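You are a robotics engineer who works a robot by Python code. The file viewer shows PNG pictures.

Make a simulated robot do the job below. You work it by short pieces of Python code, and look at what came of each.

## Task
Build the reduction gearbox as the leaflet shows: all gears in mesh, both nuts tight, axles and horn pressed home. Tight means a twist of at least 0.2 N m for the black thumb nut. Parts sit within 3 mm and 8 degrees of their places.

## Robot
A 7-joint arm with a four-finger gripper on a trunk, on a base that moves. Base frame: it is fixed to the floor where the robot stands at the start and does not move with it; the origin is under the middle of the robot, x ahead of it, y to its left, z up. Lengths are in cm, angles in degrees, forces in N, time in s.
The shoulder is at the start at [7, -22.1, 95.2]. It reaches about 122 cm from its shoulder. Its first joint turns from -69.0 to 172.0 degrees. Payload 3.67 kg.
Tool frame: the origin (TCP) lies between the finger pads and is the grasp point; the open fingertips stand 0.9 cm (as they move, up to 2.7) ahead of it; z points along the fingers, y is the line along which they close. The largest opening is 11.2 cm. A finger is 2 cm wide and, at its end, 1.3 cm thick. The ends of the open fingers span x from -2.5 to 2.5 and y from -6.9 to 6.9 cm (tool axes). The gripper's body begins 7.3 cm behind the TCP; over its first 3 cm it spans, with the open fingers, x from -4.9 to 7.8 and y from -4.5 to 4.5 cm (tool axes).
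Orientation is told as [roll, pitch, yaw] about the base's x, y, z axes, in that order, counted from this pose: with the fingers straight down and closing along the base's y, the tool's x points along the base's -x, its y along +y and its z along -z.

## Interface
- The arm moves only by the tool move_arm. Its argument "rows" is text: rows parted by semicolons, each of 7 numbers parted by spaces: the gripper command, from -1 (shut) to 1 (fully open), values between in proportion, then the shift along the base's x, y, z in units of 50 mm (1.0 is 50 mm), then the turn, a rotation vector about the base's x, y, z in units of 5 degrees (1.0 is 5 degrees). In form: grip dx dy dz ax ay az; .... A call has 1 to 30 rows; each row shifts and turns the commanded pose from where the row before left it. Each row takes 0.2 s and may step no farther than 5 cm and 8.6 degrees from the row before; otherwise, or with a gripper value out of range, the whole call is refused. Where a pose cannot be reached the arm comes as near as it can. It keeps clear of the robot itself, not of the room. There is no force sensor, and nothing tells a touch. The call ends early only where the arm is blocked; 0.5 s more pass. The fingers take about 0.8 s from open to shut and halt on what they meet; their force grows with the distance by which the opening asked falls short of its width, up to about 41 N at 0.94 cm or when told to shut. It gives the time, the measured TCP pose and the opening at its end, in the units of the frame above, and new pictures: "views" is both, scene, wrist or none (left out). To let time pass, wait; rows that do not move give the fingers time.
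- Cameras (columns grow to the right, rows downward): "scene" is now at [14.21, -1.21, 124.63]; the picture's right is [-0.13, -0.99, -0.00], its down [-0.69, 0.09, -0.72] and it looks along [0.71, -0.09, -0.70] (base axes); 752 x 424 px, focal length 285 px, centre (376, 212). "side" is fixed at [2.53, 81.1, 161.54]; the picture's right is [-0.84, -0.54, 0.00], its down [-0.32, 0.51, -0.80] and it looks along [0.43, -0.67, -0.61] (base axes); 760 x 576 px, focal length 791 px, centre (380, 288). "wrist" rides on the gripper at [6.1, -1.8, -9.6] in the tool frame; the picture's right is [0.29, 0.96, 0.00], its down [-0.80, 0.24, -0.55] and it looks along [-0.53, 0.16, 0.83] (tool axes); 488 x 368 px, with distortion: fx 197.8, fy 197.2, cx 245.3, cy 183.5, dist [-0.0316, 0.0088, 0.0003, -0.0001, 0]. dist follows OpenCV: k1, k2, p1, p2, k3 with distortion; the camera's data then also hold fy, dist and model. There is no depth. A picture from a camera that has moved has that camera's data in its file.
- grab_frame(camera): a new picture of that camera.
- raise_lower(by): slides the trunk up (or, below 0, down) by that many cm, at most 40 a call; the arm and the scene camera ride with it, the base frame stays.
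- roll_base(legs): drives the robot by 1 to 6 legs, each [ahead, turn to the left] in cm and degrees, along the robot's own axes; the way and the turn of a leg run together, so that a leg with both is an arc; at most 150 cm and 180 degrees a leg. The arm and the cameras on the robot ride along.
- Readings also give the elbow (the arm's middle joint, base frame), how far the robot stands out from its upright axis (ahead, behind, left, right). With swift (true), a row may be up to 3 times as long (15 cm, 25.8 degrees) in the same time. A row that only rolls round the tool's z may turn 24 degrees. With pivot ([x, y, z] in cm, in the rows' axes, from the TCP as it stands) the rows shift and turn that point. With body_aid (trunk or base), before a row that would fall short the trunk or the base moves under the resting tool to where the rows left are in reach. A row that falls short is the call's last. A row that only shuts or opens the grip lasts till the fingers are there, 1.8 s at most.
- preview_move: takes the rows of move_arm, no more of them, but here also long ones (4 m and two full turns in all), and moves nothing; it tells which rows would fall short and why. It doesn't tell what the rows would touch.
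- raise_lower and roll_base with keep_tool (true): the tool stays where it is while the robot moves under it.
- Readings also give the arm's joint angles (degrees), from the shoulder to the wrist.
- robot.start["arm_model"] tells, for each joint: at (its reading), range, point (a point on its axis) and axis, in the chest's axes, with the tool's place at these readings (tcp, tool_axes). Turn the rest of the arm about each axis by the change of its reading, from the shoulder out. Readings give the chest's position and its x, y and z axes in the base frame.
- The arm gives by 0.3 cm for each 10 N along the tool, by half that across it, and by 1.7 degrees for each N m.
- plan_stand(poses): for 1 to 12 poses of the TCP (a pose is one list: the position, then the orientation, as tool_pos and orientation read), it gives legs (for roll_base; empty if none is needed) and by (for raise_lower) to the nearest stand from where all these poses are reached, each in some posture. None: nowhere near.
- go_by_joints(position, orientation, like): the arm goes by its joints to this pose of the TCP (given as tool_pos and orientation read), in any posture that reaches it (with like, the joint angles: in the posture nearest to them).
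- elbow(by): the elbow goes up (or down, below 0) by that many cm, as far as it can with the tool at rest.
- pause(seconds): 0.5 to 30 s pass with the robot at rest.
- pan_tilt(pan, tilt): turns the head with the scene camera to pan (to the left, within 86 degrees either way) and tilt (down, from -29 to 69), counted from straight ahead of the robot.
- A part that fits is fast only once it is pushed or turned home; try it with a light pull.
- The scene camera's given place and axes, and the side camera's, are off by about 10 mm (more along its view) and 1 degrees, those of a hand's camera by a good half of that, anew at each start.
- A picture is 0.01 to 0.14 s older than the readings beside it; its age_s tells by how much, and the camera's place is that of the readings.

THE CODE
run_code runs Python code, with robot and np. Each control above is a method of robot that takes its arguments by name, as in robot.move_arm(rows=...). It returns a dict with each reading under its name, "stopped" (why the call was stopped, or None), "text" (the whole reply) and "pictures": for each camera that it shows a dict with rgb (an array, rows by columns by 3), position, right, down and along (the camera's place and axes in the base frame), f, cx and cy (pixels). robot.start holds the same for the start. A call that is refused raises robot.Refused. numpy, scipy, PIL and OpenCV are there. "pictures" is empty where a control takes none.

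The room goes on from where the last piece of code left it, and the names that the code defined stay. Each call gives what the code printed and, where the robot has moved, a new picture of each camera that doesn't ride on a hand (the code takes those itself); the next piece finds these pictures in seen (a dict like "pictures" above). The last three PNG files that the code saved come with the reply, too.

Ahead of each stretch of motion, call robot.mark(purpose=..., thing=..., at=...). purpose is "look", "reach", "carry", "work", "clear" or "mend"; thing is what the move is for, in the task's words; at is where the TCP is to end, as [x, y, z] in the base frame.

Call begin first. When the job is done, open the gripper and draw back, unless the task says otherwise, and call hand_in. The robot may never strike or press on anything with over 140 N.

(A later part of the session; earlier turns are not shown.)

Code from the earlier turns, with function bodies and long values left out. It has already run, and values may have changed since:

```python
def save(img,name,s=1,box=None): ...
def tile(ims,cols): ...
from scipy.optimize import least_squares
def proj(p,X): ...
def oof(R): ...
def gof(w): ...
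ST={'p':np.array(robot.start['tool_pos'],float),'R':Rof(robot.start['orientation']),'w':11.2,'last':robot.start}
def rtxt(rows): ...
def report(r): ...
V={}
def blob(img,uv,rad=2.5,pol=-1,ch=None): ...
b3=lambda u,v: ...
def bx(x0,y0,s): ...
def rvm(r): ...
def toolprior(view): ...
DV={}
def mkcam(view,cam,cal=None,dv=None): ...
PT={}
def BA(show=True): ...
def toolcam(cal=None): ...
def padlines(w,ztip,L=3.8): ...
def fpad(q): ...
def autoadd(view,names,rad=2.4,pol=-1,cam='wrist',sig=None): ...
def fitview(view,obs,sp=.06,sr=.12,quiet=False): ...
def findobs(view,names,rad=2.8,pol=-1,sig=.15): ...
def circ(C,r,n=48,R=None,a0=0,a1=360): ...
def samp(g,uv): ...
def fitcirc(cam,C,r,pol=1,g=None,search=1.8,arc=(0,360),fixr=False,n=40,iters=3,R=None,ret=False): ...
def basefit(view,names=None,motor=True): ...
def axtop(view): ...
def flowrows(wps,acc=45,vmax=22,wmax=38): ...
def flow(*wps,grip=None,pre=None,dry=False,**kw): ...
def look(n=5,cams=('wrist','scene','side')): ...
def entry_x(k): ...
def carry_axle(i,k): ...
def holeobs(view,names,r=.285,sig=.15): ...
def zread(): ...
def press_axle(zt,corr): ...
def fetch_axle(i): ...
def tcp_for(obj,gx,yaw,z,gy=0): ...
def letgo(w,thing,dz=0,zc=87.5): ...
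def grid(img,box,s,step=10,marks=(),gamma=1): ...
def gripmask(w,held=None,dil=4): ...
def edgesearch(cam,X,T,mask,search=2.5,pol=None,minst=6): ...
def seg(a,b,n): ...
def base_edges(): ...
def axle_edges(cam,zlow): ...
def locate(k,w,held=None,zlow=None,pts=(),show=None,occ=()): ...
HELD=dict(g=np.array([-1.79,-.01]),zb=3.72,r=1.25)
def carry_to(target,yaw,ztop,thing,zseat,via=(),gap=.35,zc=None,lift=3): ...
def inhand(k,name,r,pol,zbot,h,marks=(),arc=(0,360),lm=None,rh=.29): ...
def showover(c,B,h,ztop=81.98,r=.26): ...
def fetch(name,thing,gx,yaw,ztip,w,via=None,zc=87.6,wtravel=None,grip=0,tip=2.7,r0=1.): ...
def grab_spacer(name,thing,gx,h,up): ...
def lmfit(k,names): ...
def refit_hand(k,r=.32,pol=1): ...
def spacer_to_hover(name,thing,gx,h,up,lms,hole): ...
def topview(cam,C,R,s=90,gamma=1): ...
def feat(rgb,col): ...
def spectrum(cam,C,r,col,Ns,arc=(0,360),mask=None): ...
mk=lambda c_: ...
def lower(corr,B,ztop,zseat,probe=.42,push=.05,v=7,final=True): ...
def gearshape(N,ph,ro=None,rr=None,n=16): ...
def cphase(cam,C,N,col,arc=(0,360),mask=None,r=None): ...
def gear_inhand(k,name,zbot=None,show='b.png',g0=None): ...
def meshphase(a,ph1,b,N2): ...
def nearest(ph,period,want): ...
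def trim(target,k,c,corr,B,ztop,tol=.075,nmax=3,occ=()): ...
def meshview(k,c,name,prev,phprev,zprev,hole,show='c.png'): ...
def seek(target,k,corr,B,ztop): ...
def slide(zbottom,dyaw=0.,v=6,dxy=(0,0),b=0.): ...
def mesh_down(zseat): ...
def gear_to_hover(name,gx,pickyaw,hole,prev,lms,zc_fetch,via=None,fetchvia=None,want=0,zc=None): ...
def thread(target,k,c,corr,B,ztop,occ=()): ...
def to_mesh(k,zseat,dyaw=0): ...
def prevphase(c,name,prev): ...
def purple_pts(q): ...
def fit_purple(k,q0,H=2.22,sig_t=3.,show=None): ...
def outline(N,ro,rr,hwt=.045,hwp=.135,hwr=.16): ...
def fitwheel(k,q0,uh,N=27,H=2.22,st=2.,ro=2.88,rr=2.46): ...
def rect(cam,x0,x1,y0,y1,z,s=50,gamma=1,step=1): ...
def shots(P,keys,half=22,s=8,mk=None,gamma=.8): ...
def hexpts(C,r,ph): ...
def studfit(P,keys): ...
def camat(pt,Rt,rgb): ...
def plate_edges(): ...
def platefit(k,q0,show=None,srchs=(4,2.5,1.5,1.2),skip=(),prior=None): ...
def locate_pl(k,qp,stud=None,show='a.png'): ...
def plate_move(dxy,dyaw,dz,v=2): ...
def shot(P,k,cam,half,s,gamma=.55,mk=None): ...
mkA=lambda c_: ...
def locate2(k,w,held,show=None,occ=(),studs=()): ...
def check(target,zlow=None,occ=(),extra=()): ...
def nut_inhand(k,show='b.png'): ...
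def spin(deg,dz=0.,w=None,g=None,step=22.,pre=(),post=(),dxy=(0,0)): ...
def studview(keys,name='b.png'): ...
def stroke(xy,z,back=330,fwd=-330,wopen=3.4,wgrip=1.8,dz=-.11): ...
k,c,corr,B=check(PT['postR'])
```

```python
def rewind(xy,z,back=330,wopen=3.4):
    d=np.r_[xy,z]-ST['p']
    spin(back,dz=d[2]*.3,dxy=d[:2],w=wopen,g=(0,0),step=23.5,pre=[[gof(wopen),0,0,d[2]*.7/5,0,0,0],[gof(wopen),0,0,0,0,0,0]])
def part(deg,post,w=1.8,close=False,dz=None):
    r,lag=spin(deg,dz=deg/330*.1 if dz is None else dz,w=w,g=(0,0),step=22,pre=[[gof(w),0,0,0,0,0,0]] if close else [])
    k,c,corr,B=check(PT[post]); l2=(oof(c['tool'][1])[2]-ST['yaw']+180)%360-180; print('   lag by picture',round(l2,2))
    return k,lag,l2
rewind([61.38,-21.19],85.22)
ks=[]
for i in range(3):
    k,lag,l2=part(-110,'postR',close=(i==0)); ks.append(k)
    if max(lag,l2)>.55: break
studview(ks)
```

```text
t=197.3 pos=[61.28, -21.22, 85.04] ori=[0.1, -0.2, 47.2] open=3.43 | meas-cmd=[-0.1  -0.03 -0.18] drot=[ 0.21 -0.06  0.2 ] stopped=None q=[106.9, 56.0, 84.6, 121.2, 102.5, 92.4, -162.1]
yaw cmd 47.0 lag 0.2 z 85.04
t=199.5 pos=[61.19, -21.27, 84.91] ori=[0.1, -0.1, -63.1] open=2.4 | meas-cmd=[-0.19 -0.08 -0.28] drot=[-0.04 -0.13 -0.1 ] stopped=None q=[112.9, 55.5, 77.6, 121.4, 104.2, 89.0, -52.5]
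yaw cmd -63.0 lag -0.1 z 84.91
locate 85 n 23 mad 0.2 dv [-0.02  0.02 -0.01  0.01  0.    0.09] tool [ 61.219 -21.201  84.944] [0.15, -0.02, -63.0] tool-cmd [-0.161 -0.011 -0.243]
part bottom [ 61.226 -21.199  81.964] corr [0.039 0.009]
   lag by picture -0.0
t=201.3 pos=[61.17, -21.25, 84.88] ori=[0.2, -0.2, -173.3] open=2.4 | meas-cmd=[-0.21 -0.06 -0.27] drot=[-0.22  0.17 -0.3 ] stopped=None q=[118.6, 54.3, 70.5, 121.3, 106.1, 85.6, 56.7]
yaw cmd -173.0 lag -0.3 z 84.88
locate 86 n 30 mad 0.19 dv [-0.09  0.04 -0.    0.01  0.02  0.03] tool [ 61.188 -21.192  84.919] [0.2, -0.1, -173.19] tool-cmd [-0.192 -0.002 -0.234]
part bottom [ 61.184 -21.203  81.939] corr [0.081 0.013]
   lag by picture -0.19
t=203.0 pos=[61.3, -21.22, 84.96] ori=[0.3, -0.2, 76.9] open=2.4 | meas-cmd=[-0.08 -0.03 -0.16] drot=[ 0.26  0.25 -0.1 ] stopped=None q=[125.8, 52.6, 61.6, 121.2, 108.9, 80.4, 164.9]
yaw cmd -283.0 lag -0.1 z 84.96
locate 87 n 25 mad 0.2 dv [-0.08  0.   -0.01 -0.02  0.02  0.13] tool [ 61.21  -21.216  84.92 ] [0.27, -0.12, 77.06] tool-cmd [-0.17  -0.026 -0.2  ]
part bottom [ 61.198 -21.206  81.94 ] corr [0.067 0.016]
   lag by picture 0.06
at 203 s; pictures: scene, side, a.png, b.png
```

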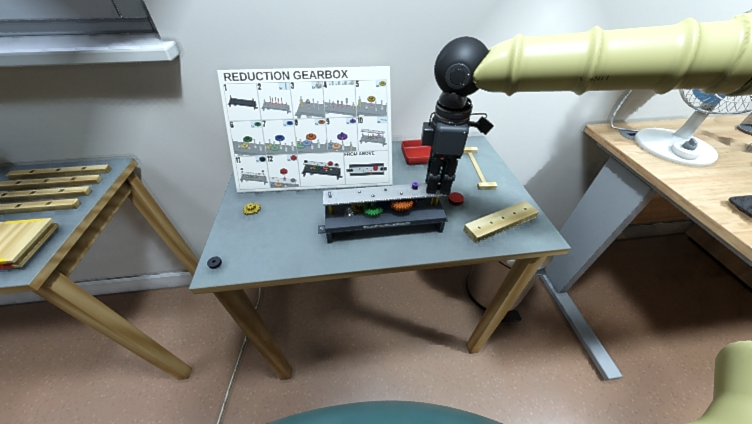

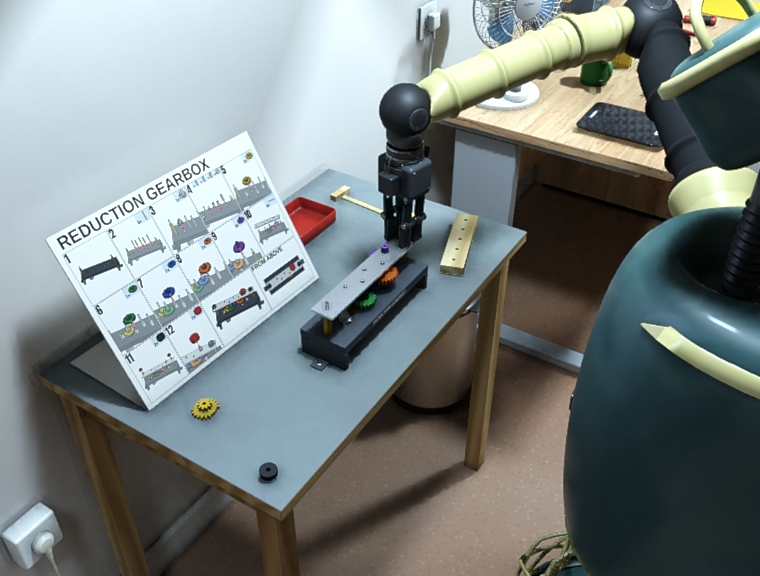

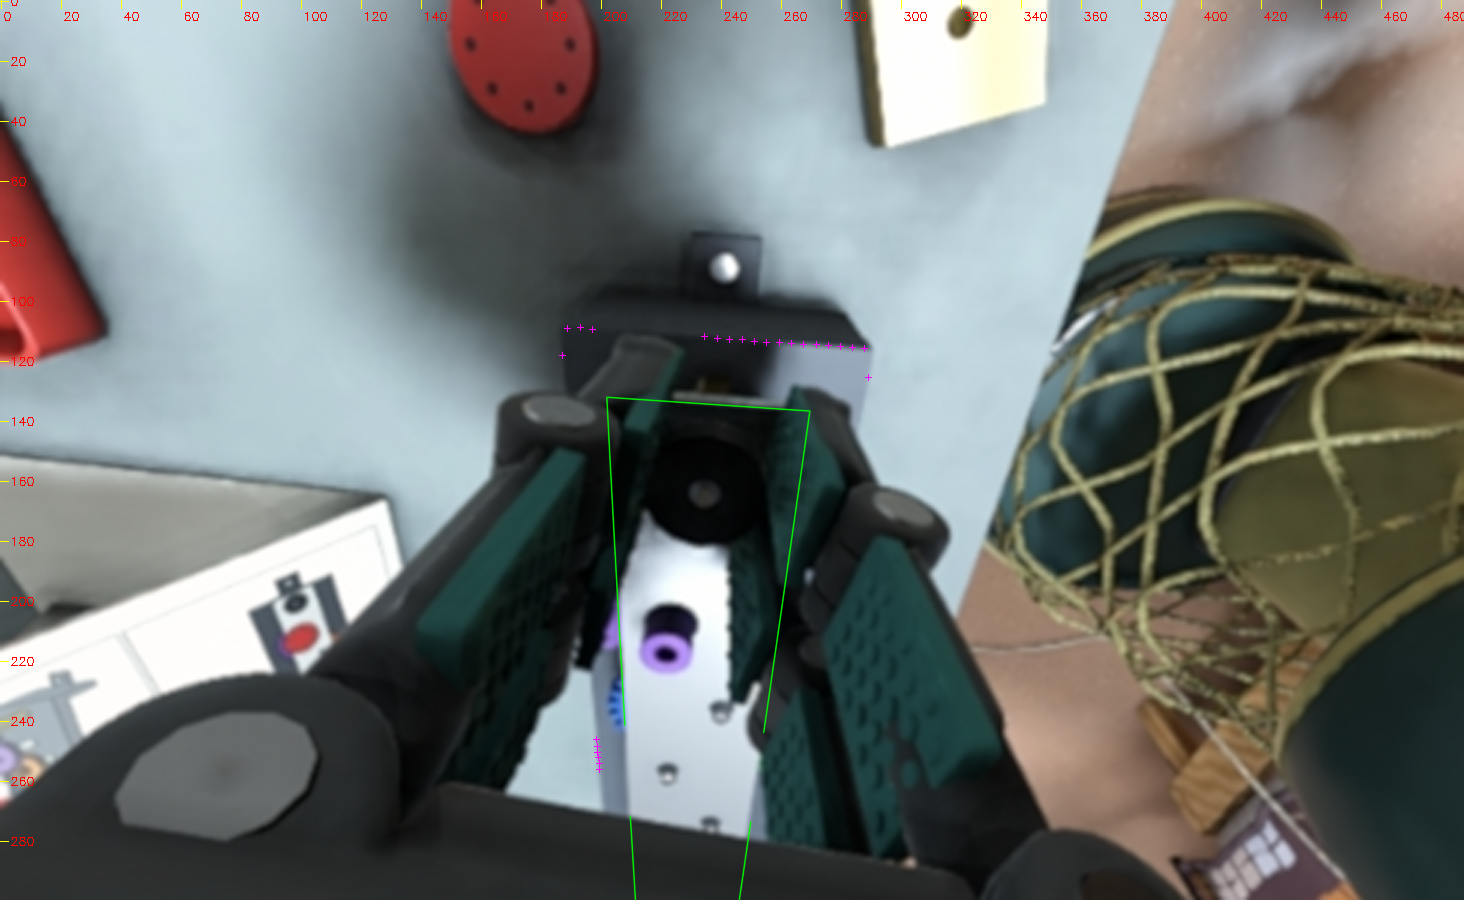

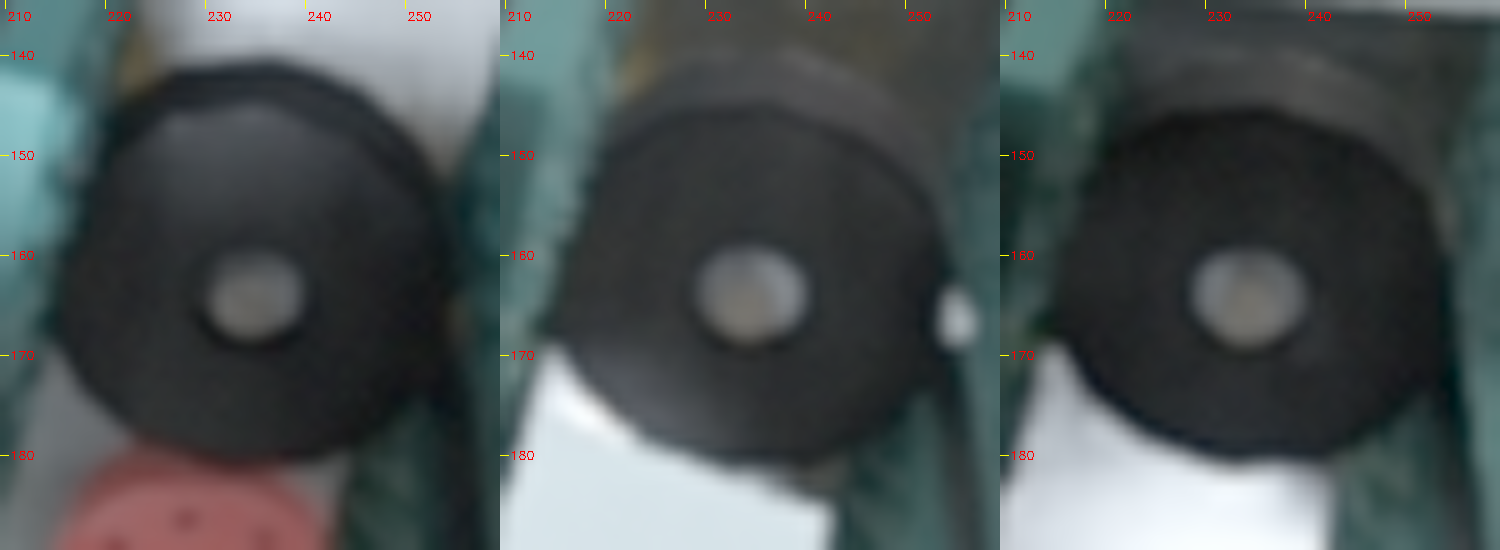

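```python
rewind([61.38,-21.19],85.33)
ks=[]
for i in range(3):
    k,lag,l2=part(-110,'postR',close=(i==0),dz=-.05); ks.append(k)
    if max(lag,l2)>.55: break
studview(ks)
```

```text
t=207.0 pos=[61.32, -21.23, 85.04] ori=[0.3, 0.0, 47.2] open=3.38 | meas-cmd=[-0.06 -0.04 -0.29] drot=[0.2  0.22 0.2 ] stopped=None q=[107.5, 55.8, 84.1, 121.0, 103.0, 92.2, -162.2]
yaw cmd 47.0 lag 0.2 z 85.04
t=209.2 pos=[61.15, -21.27, 84.93] ori=[0.1, 0.1, -63.2] open=2.29 | meas-cmd=[-0.23 -0.08 -0.35] drot=[ 0.13 -0.04 -0.2 ] stopped=None q=[113.0, 55.4, 77.5, 121.3, 104.3, 88.9, -52.4]
yaw cmd -63.0 lag -0.2 z 84.93
locate 88 n 23 mad 0.32 dv [-0.03  0.06 -0.01  0.02  0.01  0.39] tool [ 61.19  -21.186  85.006] [0.13, 0.15, -62.73] tool-cmd [-0.19   0.004 -0.274]
part bottom [ 61.193 -21.176  82.026] corr [ 0.072 -0.014]
   lag by picture 0.27
t=210.9 pos=[61.19, -21.28, 84.9] ori=[0.2, -0.1, -173.3] open=2.29 | meas-cmd=[-0.19 -0.09 -0.33] drot=[-0.21  0.08 -0.3 ] stopped=None q=[118.7, 54.4, 70.3, 121.3, 106.1, 85.3, 56.7]
yaw cmd -173.0 lag -0.3 z 84.9
locate 89 n 30 mad 0.17 dv [-0.05  0.09 -0.01  0.03  0.02  0.22] tool [ 61.216 -21.164  84.943] [0.09, -0.01, -173.02] tool-cmd [-0.164  0.026 -0.287]
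part bottom [ 61.216 -21.168  81.963] corr [ 0.049 -0.022]
   lag by picture -0.02
t=212.6 pos=[61.27, -21.27, 84.96] ori=[0.0, 0.0, 77.1] open=2.29 | meas-cmd=[-0.11 -0.08 -0.22] drot=[0.  0.  0.1] stopped=None q=[125.4, 52.7, 62.2, 121.3, 108.6, 80.9, 164.9]
yaw cmd -283.0 lag 0.1 z 84.96
locate 90 n 23 mad 0.13 dv [-0.05  0.01 -0.02 -0.02  0.02  0.26] tool [ 61.194 -21.241  84.934] [0.03, 0.03, 77.33] tool-cmd [-0.186 -0.051 -0.246]
part bottom [ 61.192 -21.242  81.954] corr [0.073 0.052]
   lag by picture 0.33
at 213 s; pictures: scene, side, a.png, b.png
```

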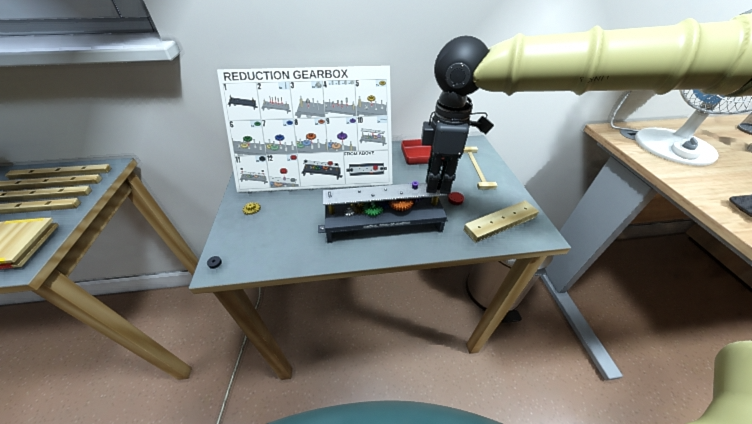

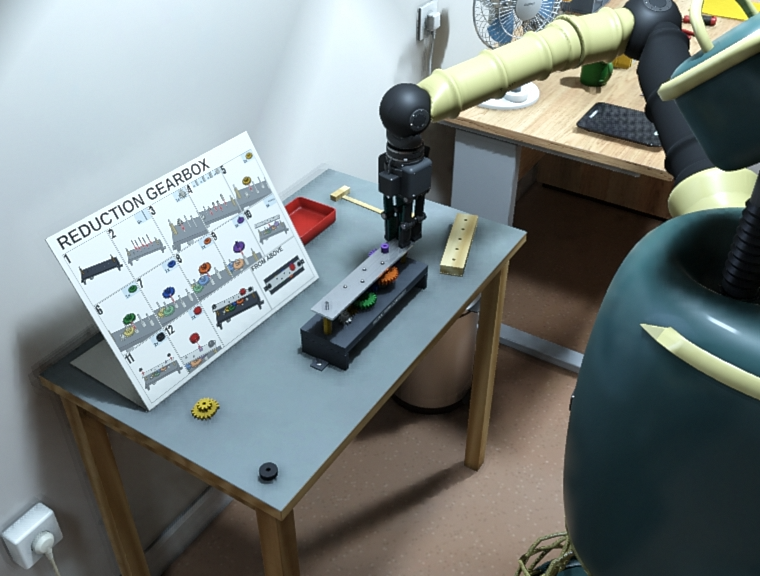

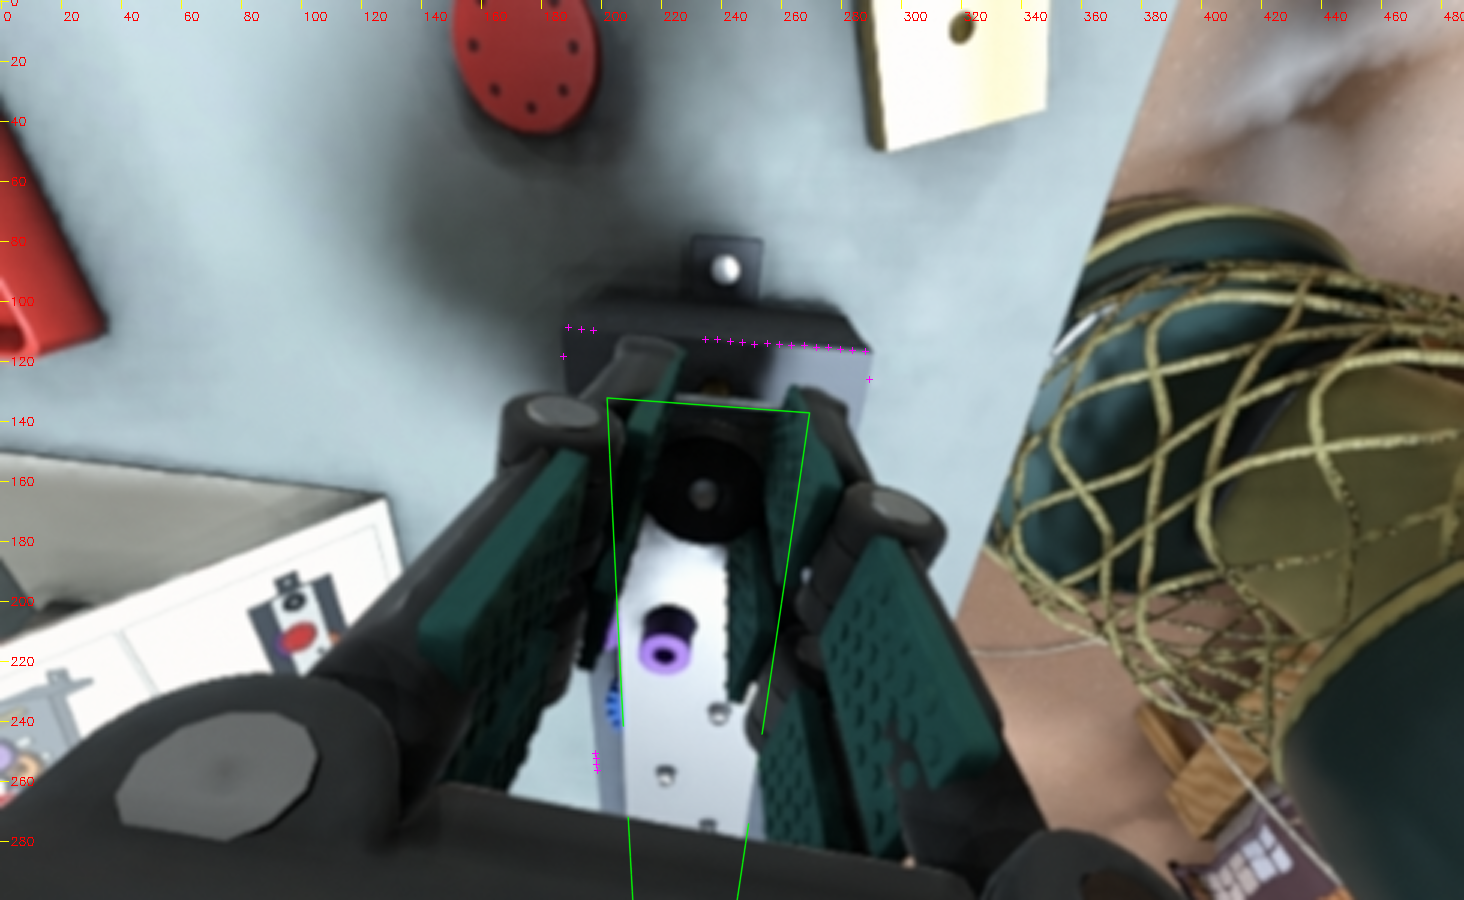

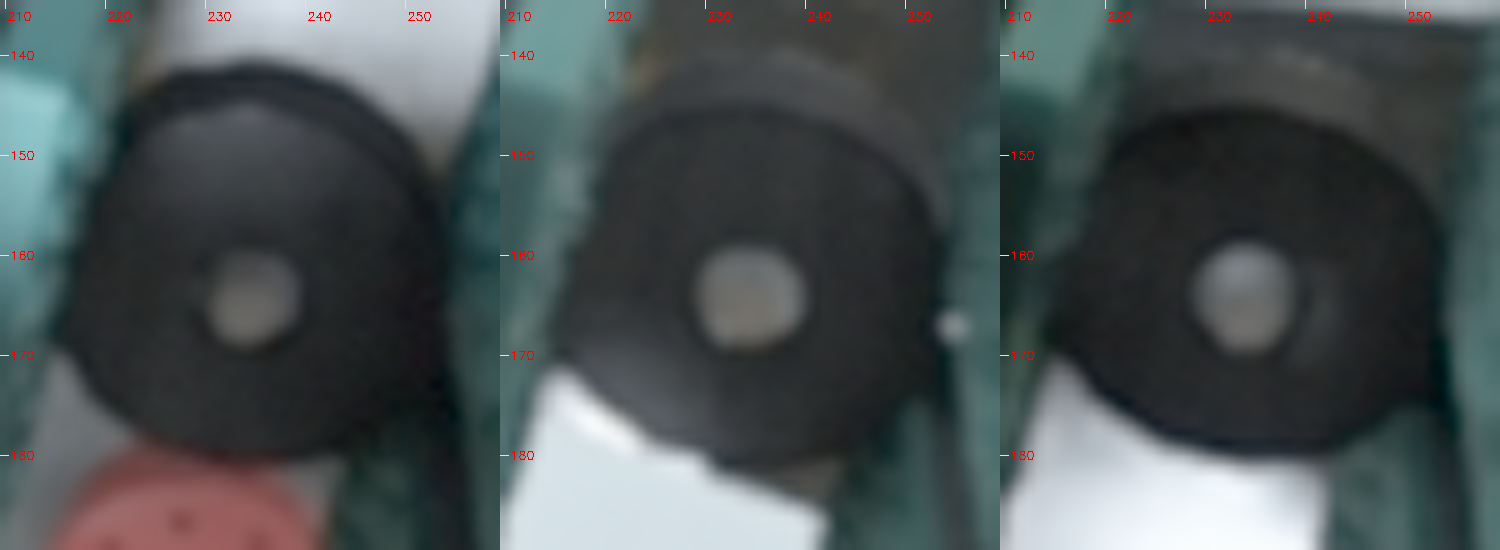

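```python
rewind([61.38,-21.19],85.28)
ks=[]
for i in range(4):
    k,lag,l2=part(-79 if i<3 else -93,'postR',close=(i==0),dz=-.04); ks.append(k)
    if max(lag,l2)>.5: break
studview(ks)
```

```text
t=216.9 pos=[61.28, -21.35, 85.09] ori=[-0.2, 0.0, 46.9] open=3.34 | meas-cmd=[-0.1  -0.16 -0.19] drot=[-0.14 -0.15 -0.1 ] stopped=None q=[106.9, 55.9, 84.8, 121.2, 102.5, 92.8, -161.8]
yaw cmd 47.0 lag -0.1 z 85.09
t=218.9 pos=[61.27, -21.31, 85.05] ori=[0.0, 0.1, -32.2] open=2.36 | meas-cmd=[-0.11 -0.12 -0.19] drot=[ 0.05  0.08 -0.2 ] stopped=None q=[110.4, 55.6, 80.4, 121.2, 103.7, 90.6, -83.2]
yaw cmd -32.0 lag -0.2 z 85.05
locate 91 n 45 mad 0.1 dv [ 0.1   0.08 -0.01  0.01 -0.02  0.26] tool [ 61.299 -21.178  85.039] [-0.02, 0.14, -31.89] tool-cmd [-0.081  0.012 -0.201]
part bottom [ 61.292 -21.175  82.059] corr [-0.027 -0.015]
   lag by picture 0.11
t=220.2 pos=[61.21, -21.34, 84.91] ori=[0.0, -0.2, -111.0] open=2.36 | meas-cmd=[-0.17 -0.15 -0.29] drot=[-0.19  0.07  0.  ] stopped=None q=[114.3, 55.1, 75.5, 121.3, 104.6, 88.0, -4.9]
yaw cmd -111.0 lag 0.0 z 84.91
locate 92 n 22 mad 0.25 dv [-0.01 -0.    0.04  0.01  0.01  0.11] tool [ 61.221 -21.337  85.016] [-0.01, -0.14, -110.81] tool-cmd [-0.159 -0.147 -0.184]
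part bottom [ 61.217 -21.343  82.036] corr [0.048 0.153]
   lag by picture 0.19
t=221.5 pos=[61.22, -21.18, 84.82] ori=[-0.1, -0.4, 170.4] open=2.32 | meas-cmd=[-0.16  0.01 -0.34] drot=[0.17 0.38 0.4 ] stopped=None q=[119.2, 54.3, 69.5, 121.2, 106.5, 84.7, 72.8]
yaw cmd -190.0 lag 0.4 z 84.82
locate 93 n 46 mad 0.54 dv [-0.01  0.04 -0.    0.02  0.    0.63] tool [ 61.271 -21.189  84.897] [-0.07, -0.3, 171.09] tool-cmd [-0.109  0.001 -0.263]
part bottom [ 61.256 -21.183  81.917] corr [ 0.009 -0.007]
   lag by picture 1.09
at 221 s; pictures: scene, side, a.png, b.png
```

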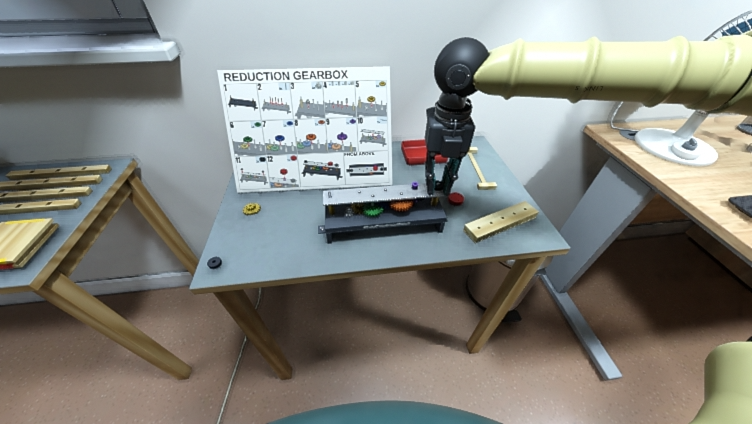

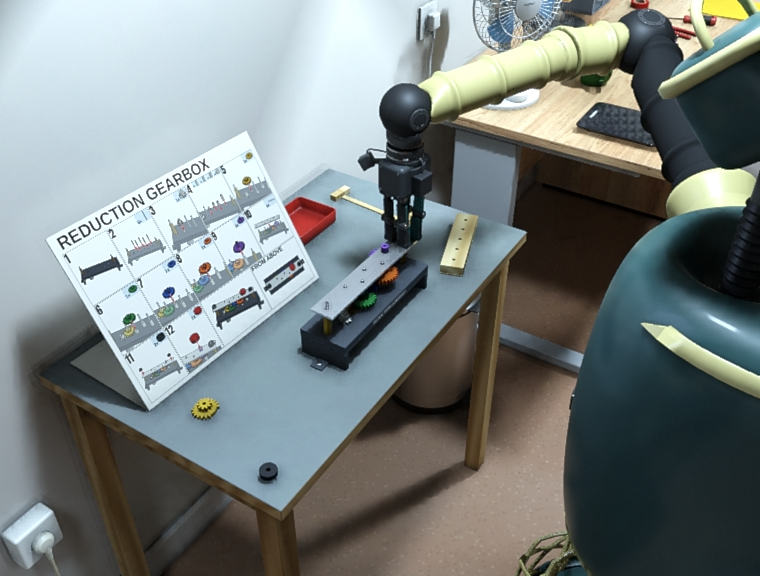

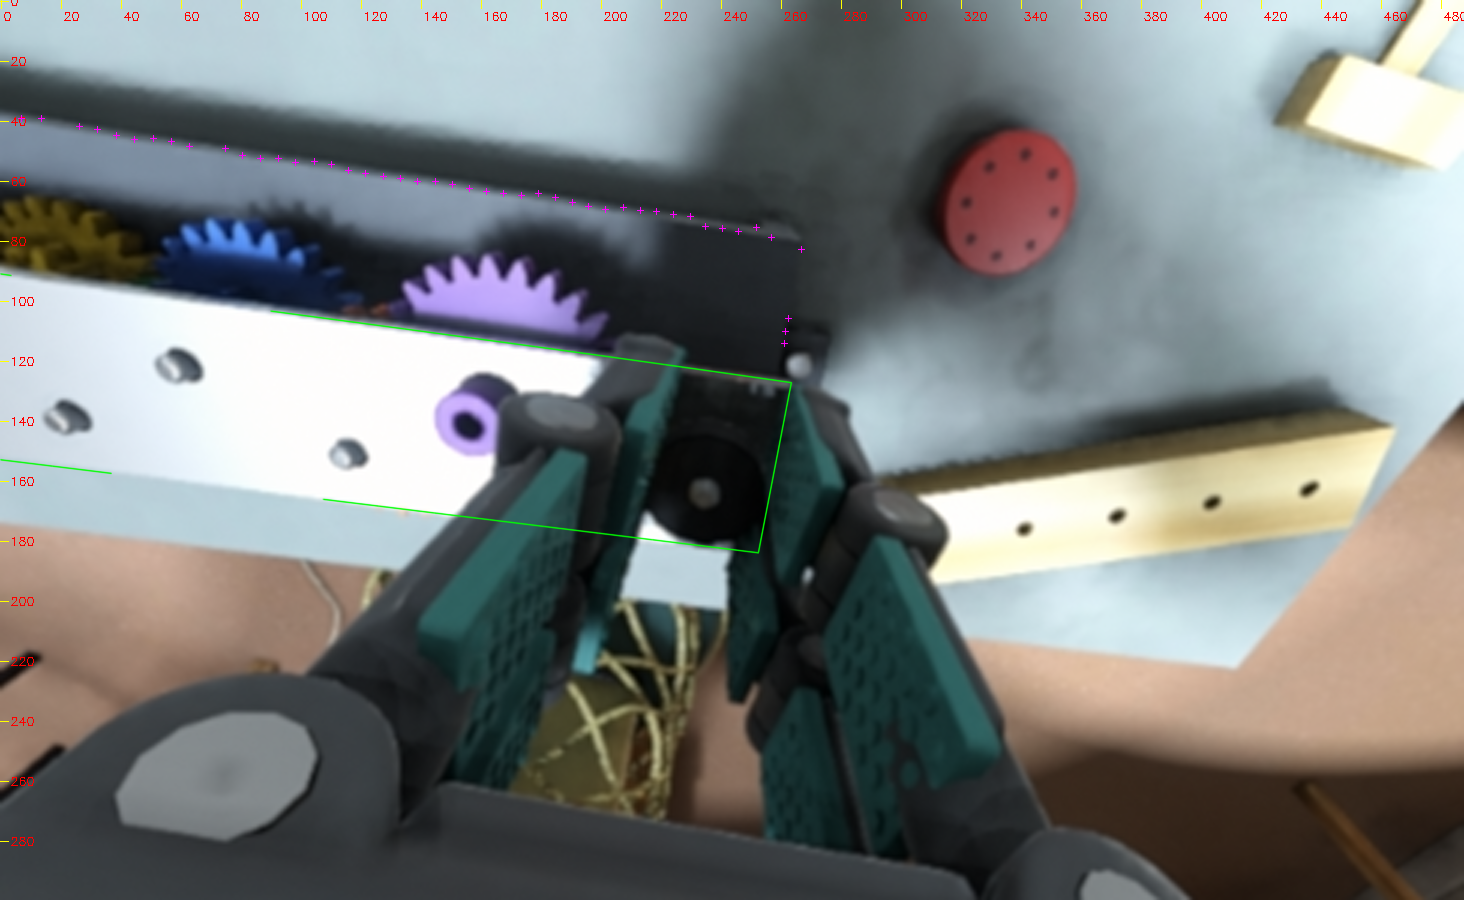

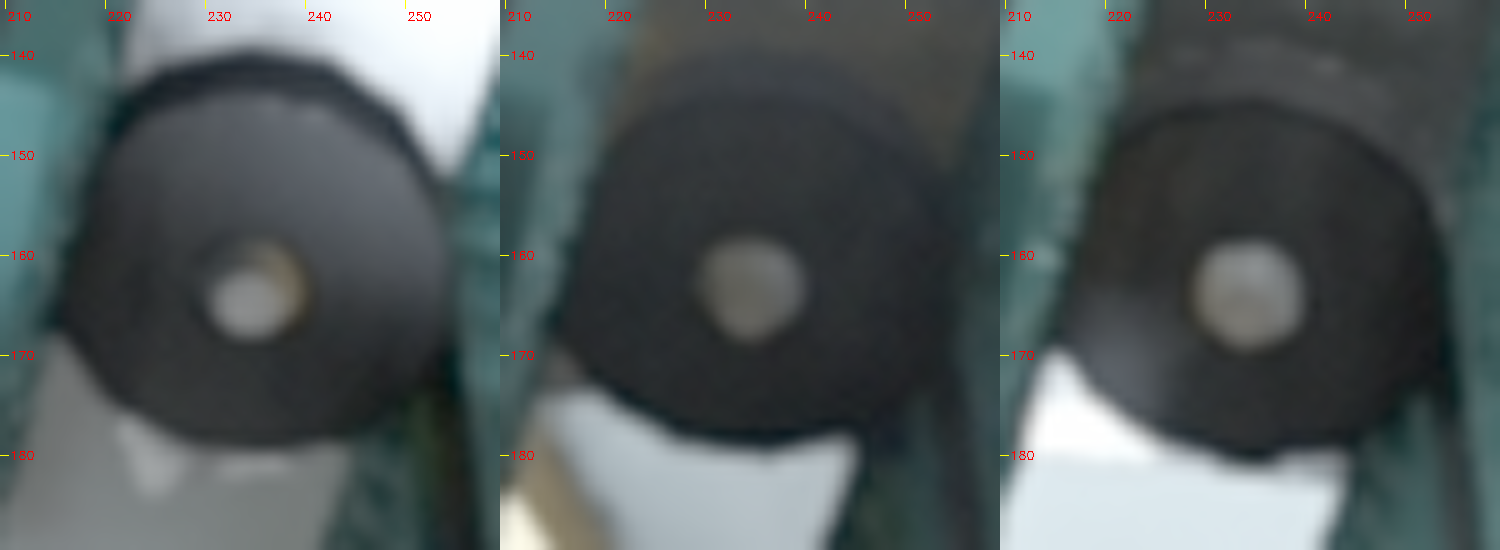

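```python
def yaw_by_marks(k,marks):
    DV[k]=np.zeros(6); c_=mkcam(k,'wrist'); o=[]
    for P_,r_,pol in marks:
        u=proj(c_,P_)[0]
        if not(8<u[0]<480 and 8<u[1]<260): continue
        C_,rr,sd_,nn=fitcirc(c_,P_,r_,pol=pol,ret=True,search=3.5); print('  ',np.round(P_,1),np.round((C_-P_)[:2],2),round(rr,2),round(sd_,2))
        if sd_<.5: o.append((np.array(P_),proj(c_,C_)[0],.4))
    X=np.array([a[0] for a in o]); uv=np.array([a[1] for a in o])
    s=least_squares(lambda q:np.r_[((proj(mkcam(k,'wrist',dv=q),X)-uv)/.4).ravel(),q[:3]/.08,q[3:5]/.15,q[5]/1.],np.zeros(6),loss='soft_l1'); DV[k]=s.x
    pt,Rt=mkcam(k,'wrist')['tool']; print(k,'tool',np.round(pt,2),np.round(oof(Rt),2).tolist(),'reading',V[k]['r']['orientation'],'res',np.round(s.fun[:-6]*.4,1).tolist())
BH=[(np.array([*PT[n][:2],74.1]),.3,1) for n in('ax2','ax3','ax4','ax5')]
yaw_by_marks('93',BH+[(np.array([*PT['h5'][:2],83.22]),.31,1)])
yaw_by_marks('89',BH+[(np.array([*PT['h5'][:2],83.22]),.31,1)])
yaw_by_marks('86',BH+[(np.array([*PT['h5'][:2],83.22]),.31,1)])
for k_ in('86','89','93'): print(k_,V[k_]['r']['joint angles'],np.round(oof(toolprior(k_)[1]),2))
```

```text
[ 56.5 -34.   74.1] [-0.16 -0.05] 0.28 0.07
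   [ 57.7 -37.4  74.1] [-0.23 -0.1 ] 0.28 0.08
   [ 58.9 -40.8  74.1] [-0.3  -0.09] 0.27 0.07
   [ 60.1 -44.3  74.1] [-0.41 -0.08] 0.28 0.16
   [ 62.1 -16.3  83.2] [ 0.04 -0.07] 0.3 0.12
93 tool [ 61.29 -21.15  84.87] [-0.08, -0.31, 171.25] reading [-0.1, -0.4, 170.4] res [-0.3, 0.3, -0.4, 0.1, -0.1, 0.0, 0.6, -0.5, 0.1, -0.1]
   [ 56.5 -34.   74.1] [-0.19 -0.05] 0.26 0.05
   [ 57.7 -37.4  74.1] [-0.32 -0.08] 0.25 0.13
   [ 58.9 -40.8  74.1] [-0.39 -0.06] 0.25 0.06
   [ 60.1 -44.3  74.1] [-0.53 -0.05] 0.27 0.11
   [ 62.1 -16.3  83.2] [ 0.02 -0.13] 0.3 0.57
89 tool [ 61.24 -21.15  84.95] [0.08, -0.0, -172.01] reading [0.2, -0.1, -173.3] res [-0.5, 0.2, -0.2, -0.1, -0.0, 0.0, 0.6, -0.2]
   [ 56.5 -34.   74.1] [-0.05 -0.02] 0.27 0.08
   [ 57.7 -37.4  74.1] [-0.11 -0.05] 0.25 0.13
   [ 58.9 -40.8  74.1] [-0.2  -0.02] 0.27 0.09
   [ 60.1 -44.3  74.1] [-0.32  0.02] 0.25 0.1
   [ 62.1 -16.3  83.2] [ 0.05 -0.1 ] 0.3 0.6
86 tool [ 61.23 -21.16  84.94] [0.2, -0.11, -172.46] reading [0.2, -0.2, -173.3] res [-0.4, 0.2, -0.5, 0.1, 0.0, -0.0, 0.7, -0.3]
86 [118.6, 54.3, 70.5, 121.3, 106.1, 85.6, 56.7] [ 2.2000e-01 -8.0000e-02 -1.7322e+02]
89 [118.7, 54.4, 70.3, 121.3, 106.1, 85.3, 56.7] [ 1.2000e-01  1.0000e-02 -1.7324e+02]
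93 [119.2, 54.3, 69.5, 121.2, 106.5, 84.7, 72.8] [-5.0000e-02 -2.9000e-01  1.7046e+02]
at 221 s; pictures: none, as the robot has not moved
```

```python
k,lag,l2=part(-12,'postR',w=1.45,close=True,dz=0)
yaw_by_marks(k,BH+[(np.array([*PT['h5'][:2],83.22]),.31,1)])
studview(['92','93',k])
```

```text
t=222.5 pos=[61.22, -21.18, 84.81] ori=[-0.1, -0.3, 158.4] open=2.32 | meas-cmd=[-0.16  0.01 -0.35] drot=[0.2  0.24 0.4 ] stopped=None q=[119.3, 54.3, 69.3, 121.3, 106.5, 84.6, 84.7]
yaw cmd -202.0 lag 0.4 z 84.81
locate 94 n 51 mad 0.4 dv [ 0.1  -0.   -0.    0.01 -0.02  0.9 ] tool [ 61.256 -21.227  84.779] [-0.14, -0.29, 159.36] tool-cmd [-0.124 -0.037 -0.381]
part bottom [ 61.244 -21.215  81.799] corr [0.021 0.025]
   lag by picture 1.36
   [ 56.5 -34.   74.1] [-0.19  0.05] 0.28 0.06
   [ 57.7 -37.4  74.1] [-0.25  0.03] 0.28 0.04
   [ 58.9 -40.8  74.1] [-0.34  0.08] 0.28 0.04
   [ 60.1 -44.3  74.1] [-2059.31 13561.66] 13606.14 44.08
   [ 62.1 -16.3  83.2] [-0.02 -0.12] 0.29 0.09
94 tool [ 61.26 -21.15  84.85] [-0.08, -0.29, 159.17] reading [-0.1, -0.3, 158.4] res [-0.0, 0.3, -0.2, 0.1, 0.3, -0.3, -0.1, -0.1]
at 222 s; pictures: scene, side, a.png, b.png
```

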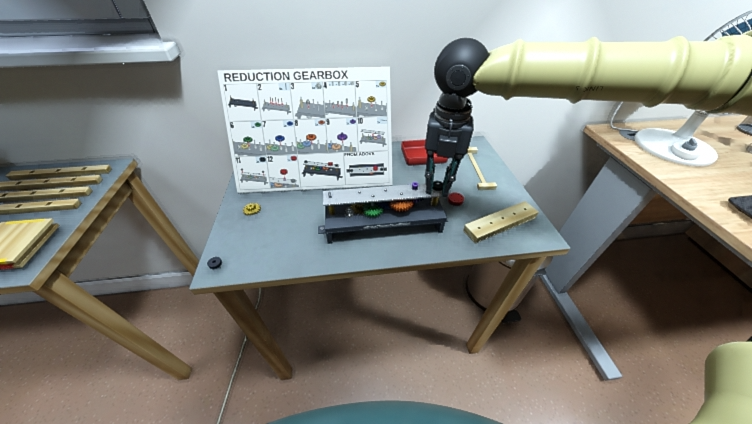

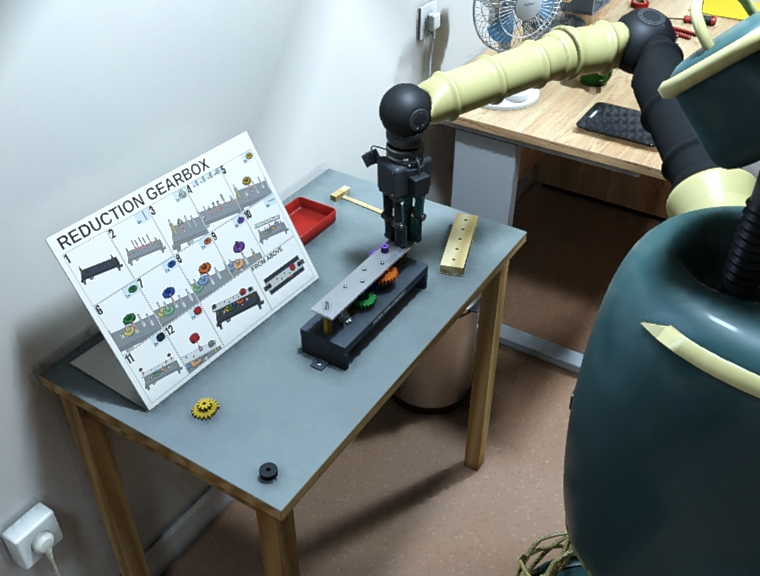

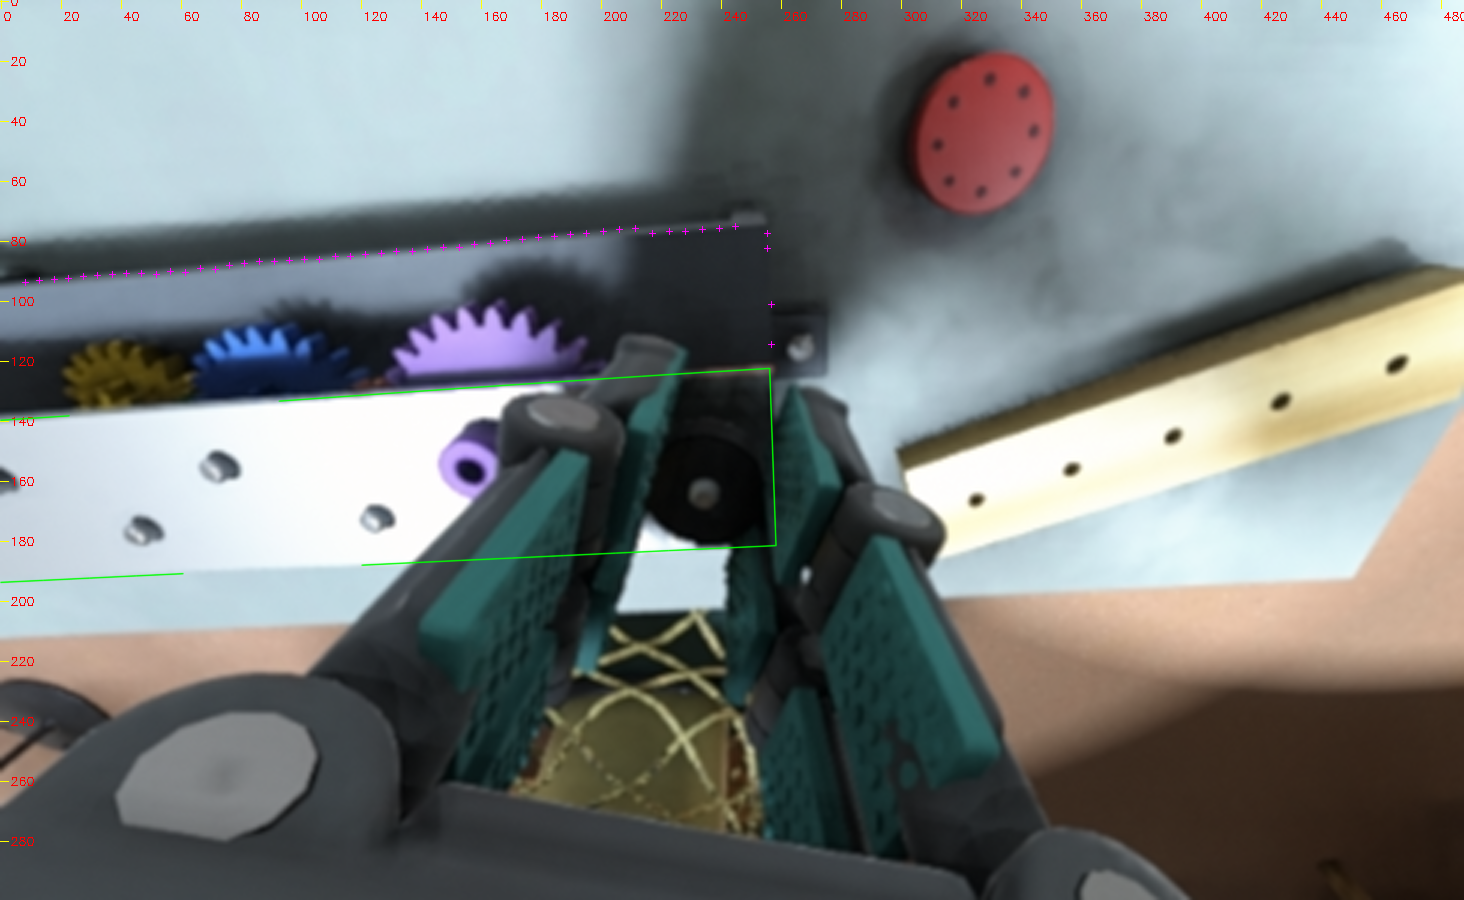

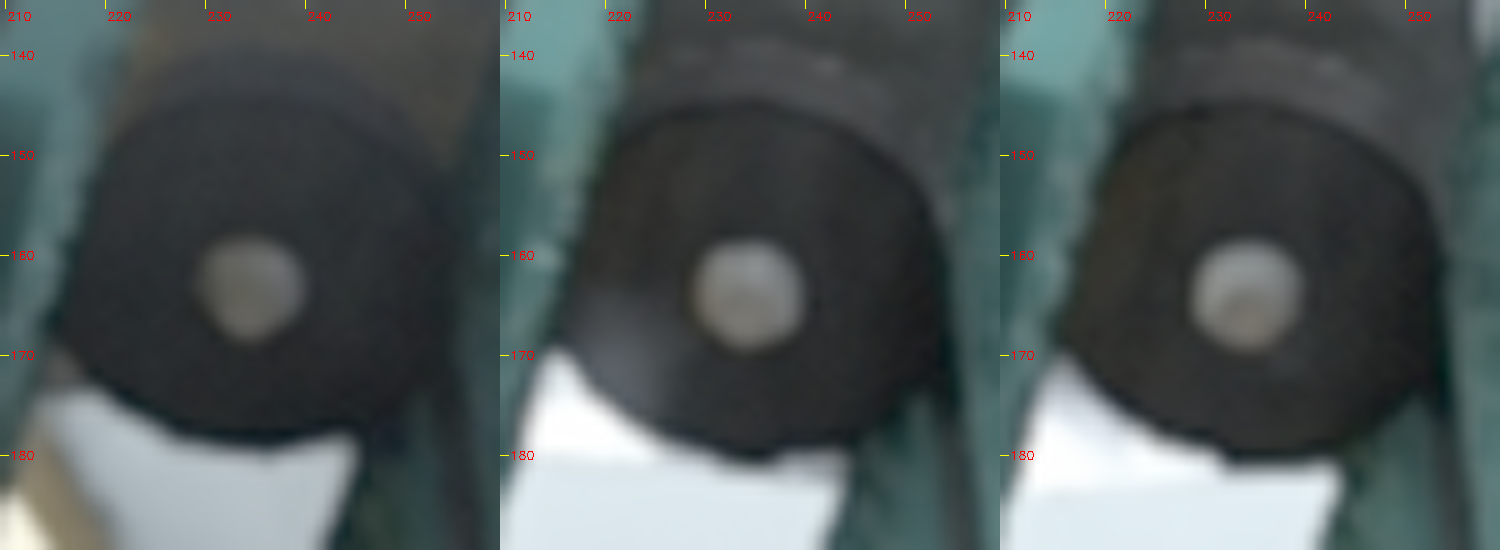

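```python
w=3.2
r=robot.move_arm(rows=rtxt([[gof(w),0,0,0,0,0,0],[gof(w),0,0,.35/5,0,0,0]])); ST['p']=ST['p']+[0,0,.35]; ST['w']=w; report(r)
k0=look(6); yaw_by_marks(k0,BH[:3]+[(np.array([*PT['h5'][:2],83.22]),.31,1)])
k,lag,l2=part(-15,'postR',w=1.45,close=True,dz=0)
yaw_by_marks(k,BH[:3]+[(np.array([*PT['h5'][:2],83.22]),.31,1)])
studview(['94',k0,k])
```

```text
t=223.5 pos=[61.23, -21.29, 85.1] ori=[-0.2, -0.3, 157.7] open=3.16 | meas-cmd=[-0.15 -0.1  -0.41] drot=[ 0.3  0.2 -0.3] stopped=None q=[119.6, 54.3, 69.3, 121.1, 106.8, 84.7, 85.2]
   [ 56.5 -34.   74.1] [ 0.02 -0.09] 0.28 0.07
   [ 57.7 -37.4  74.1] [ 0.01 -0.1 ] 0.28 0.03
   [ 58.9 -40.8  74.1] [-0.05 -0.06] 0.29 0.07
   [ 62.1 -16.3  83.2] [ 2300.24 -5065.52] 6291.84 0.0
95 tool [ 58.72 -23.18  75.61] [18.36, 6.79, 160.4] reading [-0.2, -0.3, 157.7] res [-0.4, 8.8, 1.2, 0.3, -0.0, -7.3, -0.0, -0.0]
t=224.6 pos=[61.2, -21.24, 85.08] ori=[0.0, -0.2, 143.5] open=2.37 | meas-cmd=[-0.18 -0.05 -0.43] drot=[0.12 0.16 0.5 ] stopped=None q=[120.9, 53.9, 67.7, 121.2, 107.0, 83.9, 99.3]
yaw cmd -217.0 lag 0.5 z 85.08
locate 96 n 79 mad 0.14 dv [ 0.02  0.04  0.05  0.08 -0.01  0.41] tool [ 61.28  -21.282  85.123] [-0.07, -0.14, 143.97] tool-cmd [-0.1   -0.092 -0.387]
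part bottom [ 61.276 -21.274  82.143] corr [-0.011  0.084]
   lag by picture 0.97
   [ 56.5 -34.   74.1] [-0.03 -0.06] 0.29 0.06
   [ 57.7 -37.4  74.1] [-0.08 -0.09] 0.3 0.07
   [ 58.9 -40.8  74.1] [-0.14 -0.03] 0.3 0.06
   [ 62.1 -16.3  83.2] [0.13 0.09] 0.4 1.43
96 tool [ 61.25 -21.23  85.1 ] [0.01, -0.11, 143.95] reading [0.0, -0.2, 143.5] res [-0.1, 0.3, -0.4, 0.2, 0.3, -0.5]
at 225 s; pictures: scene, side, a.png, b.png
```

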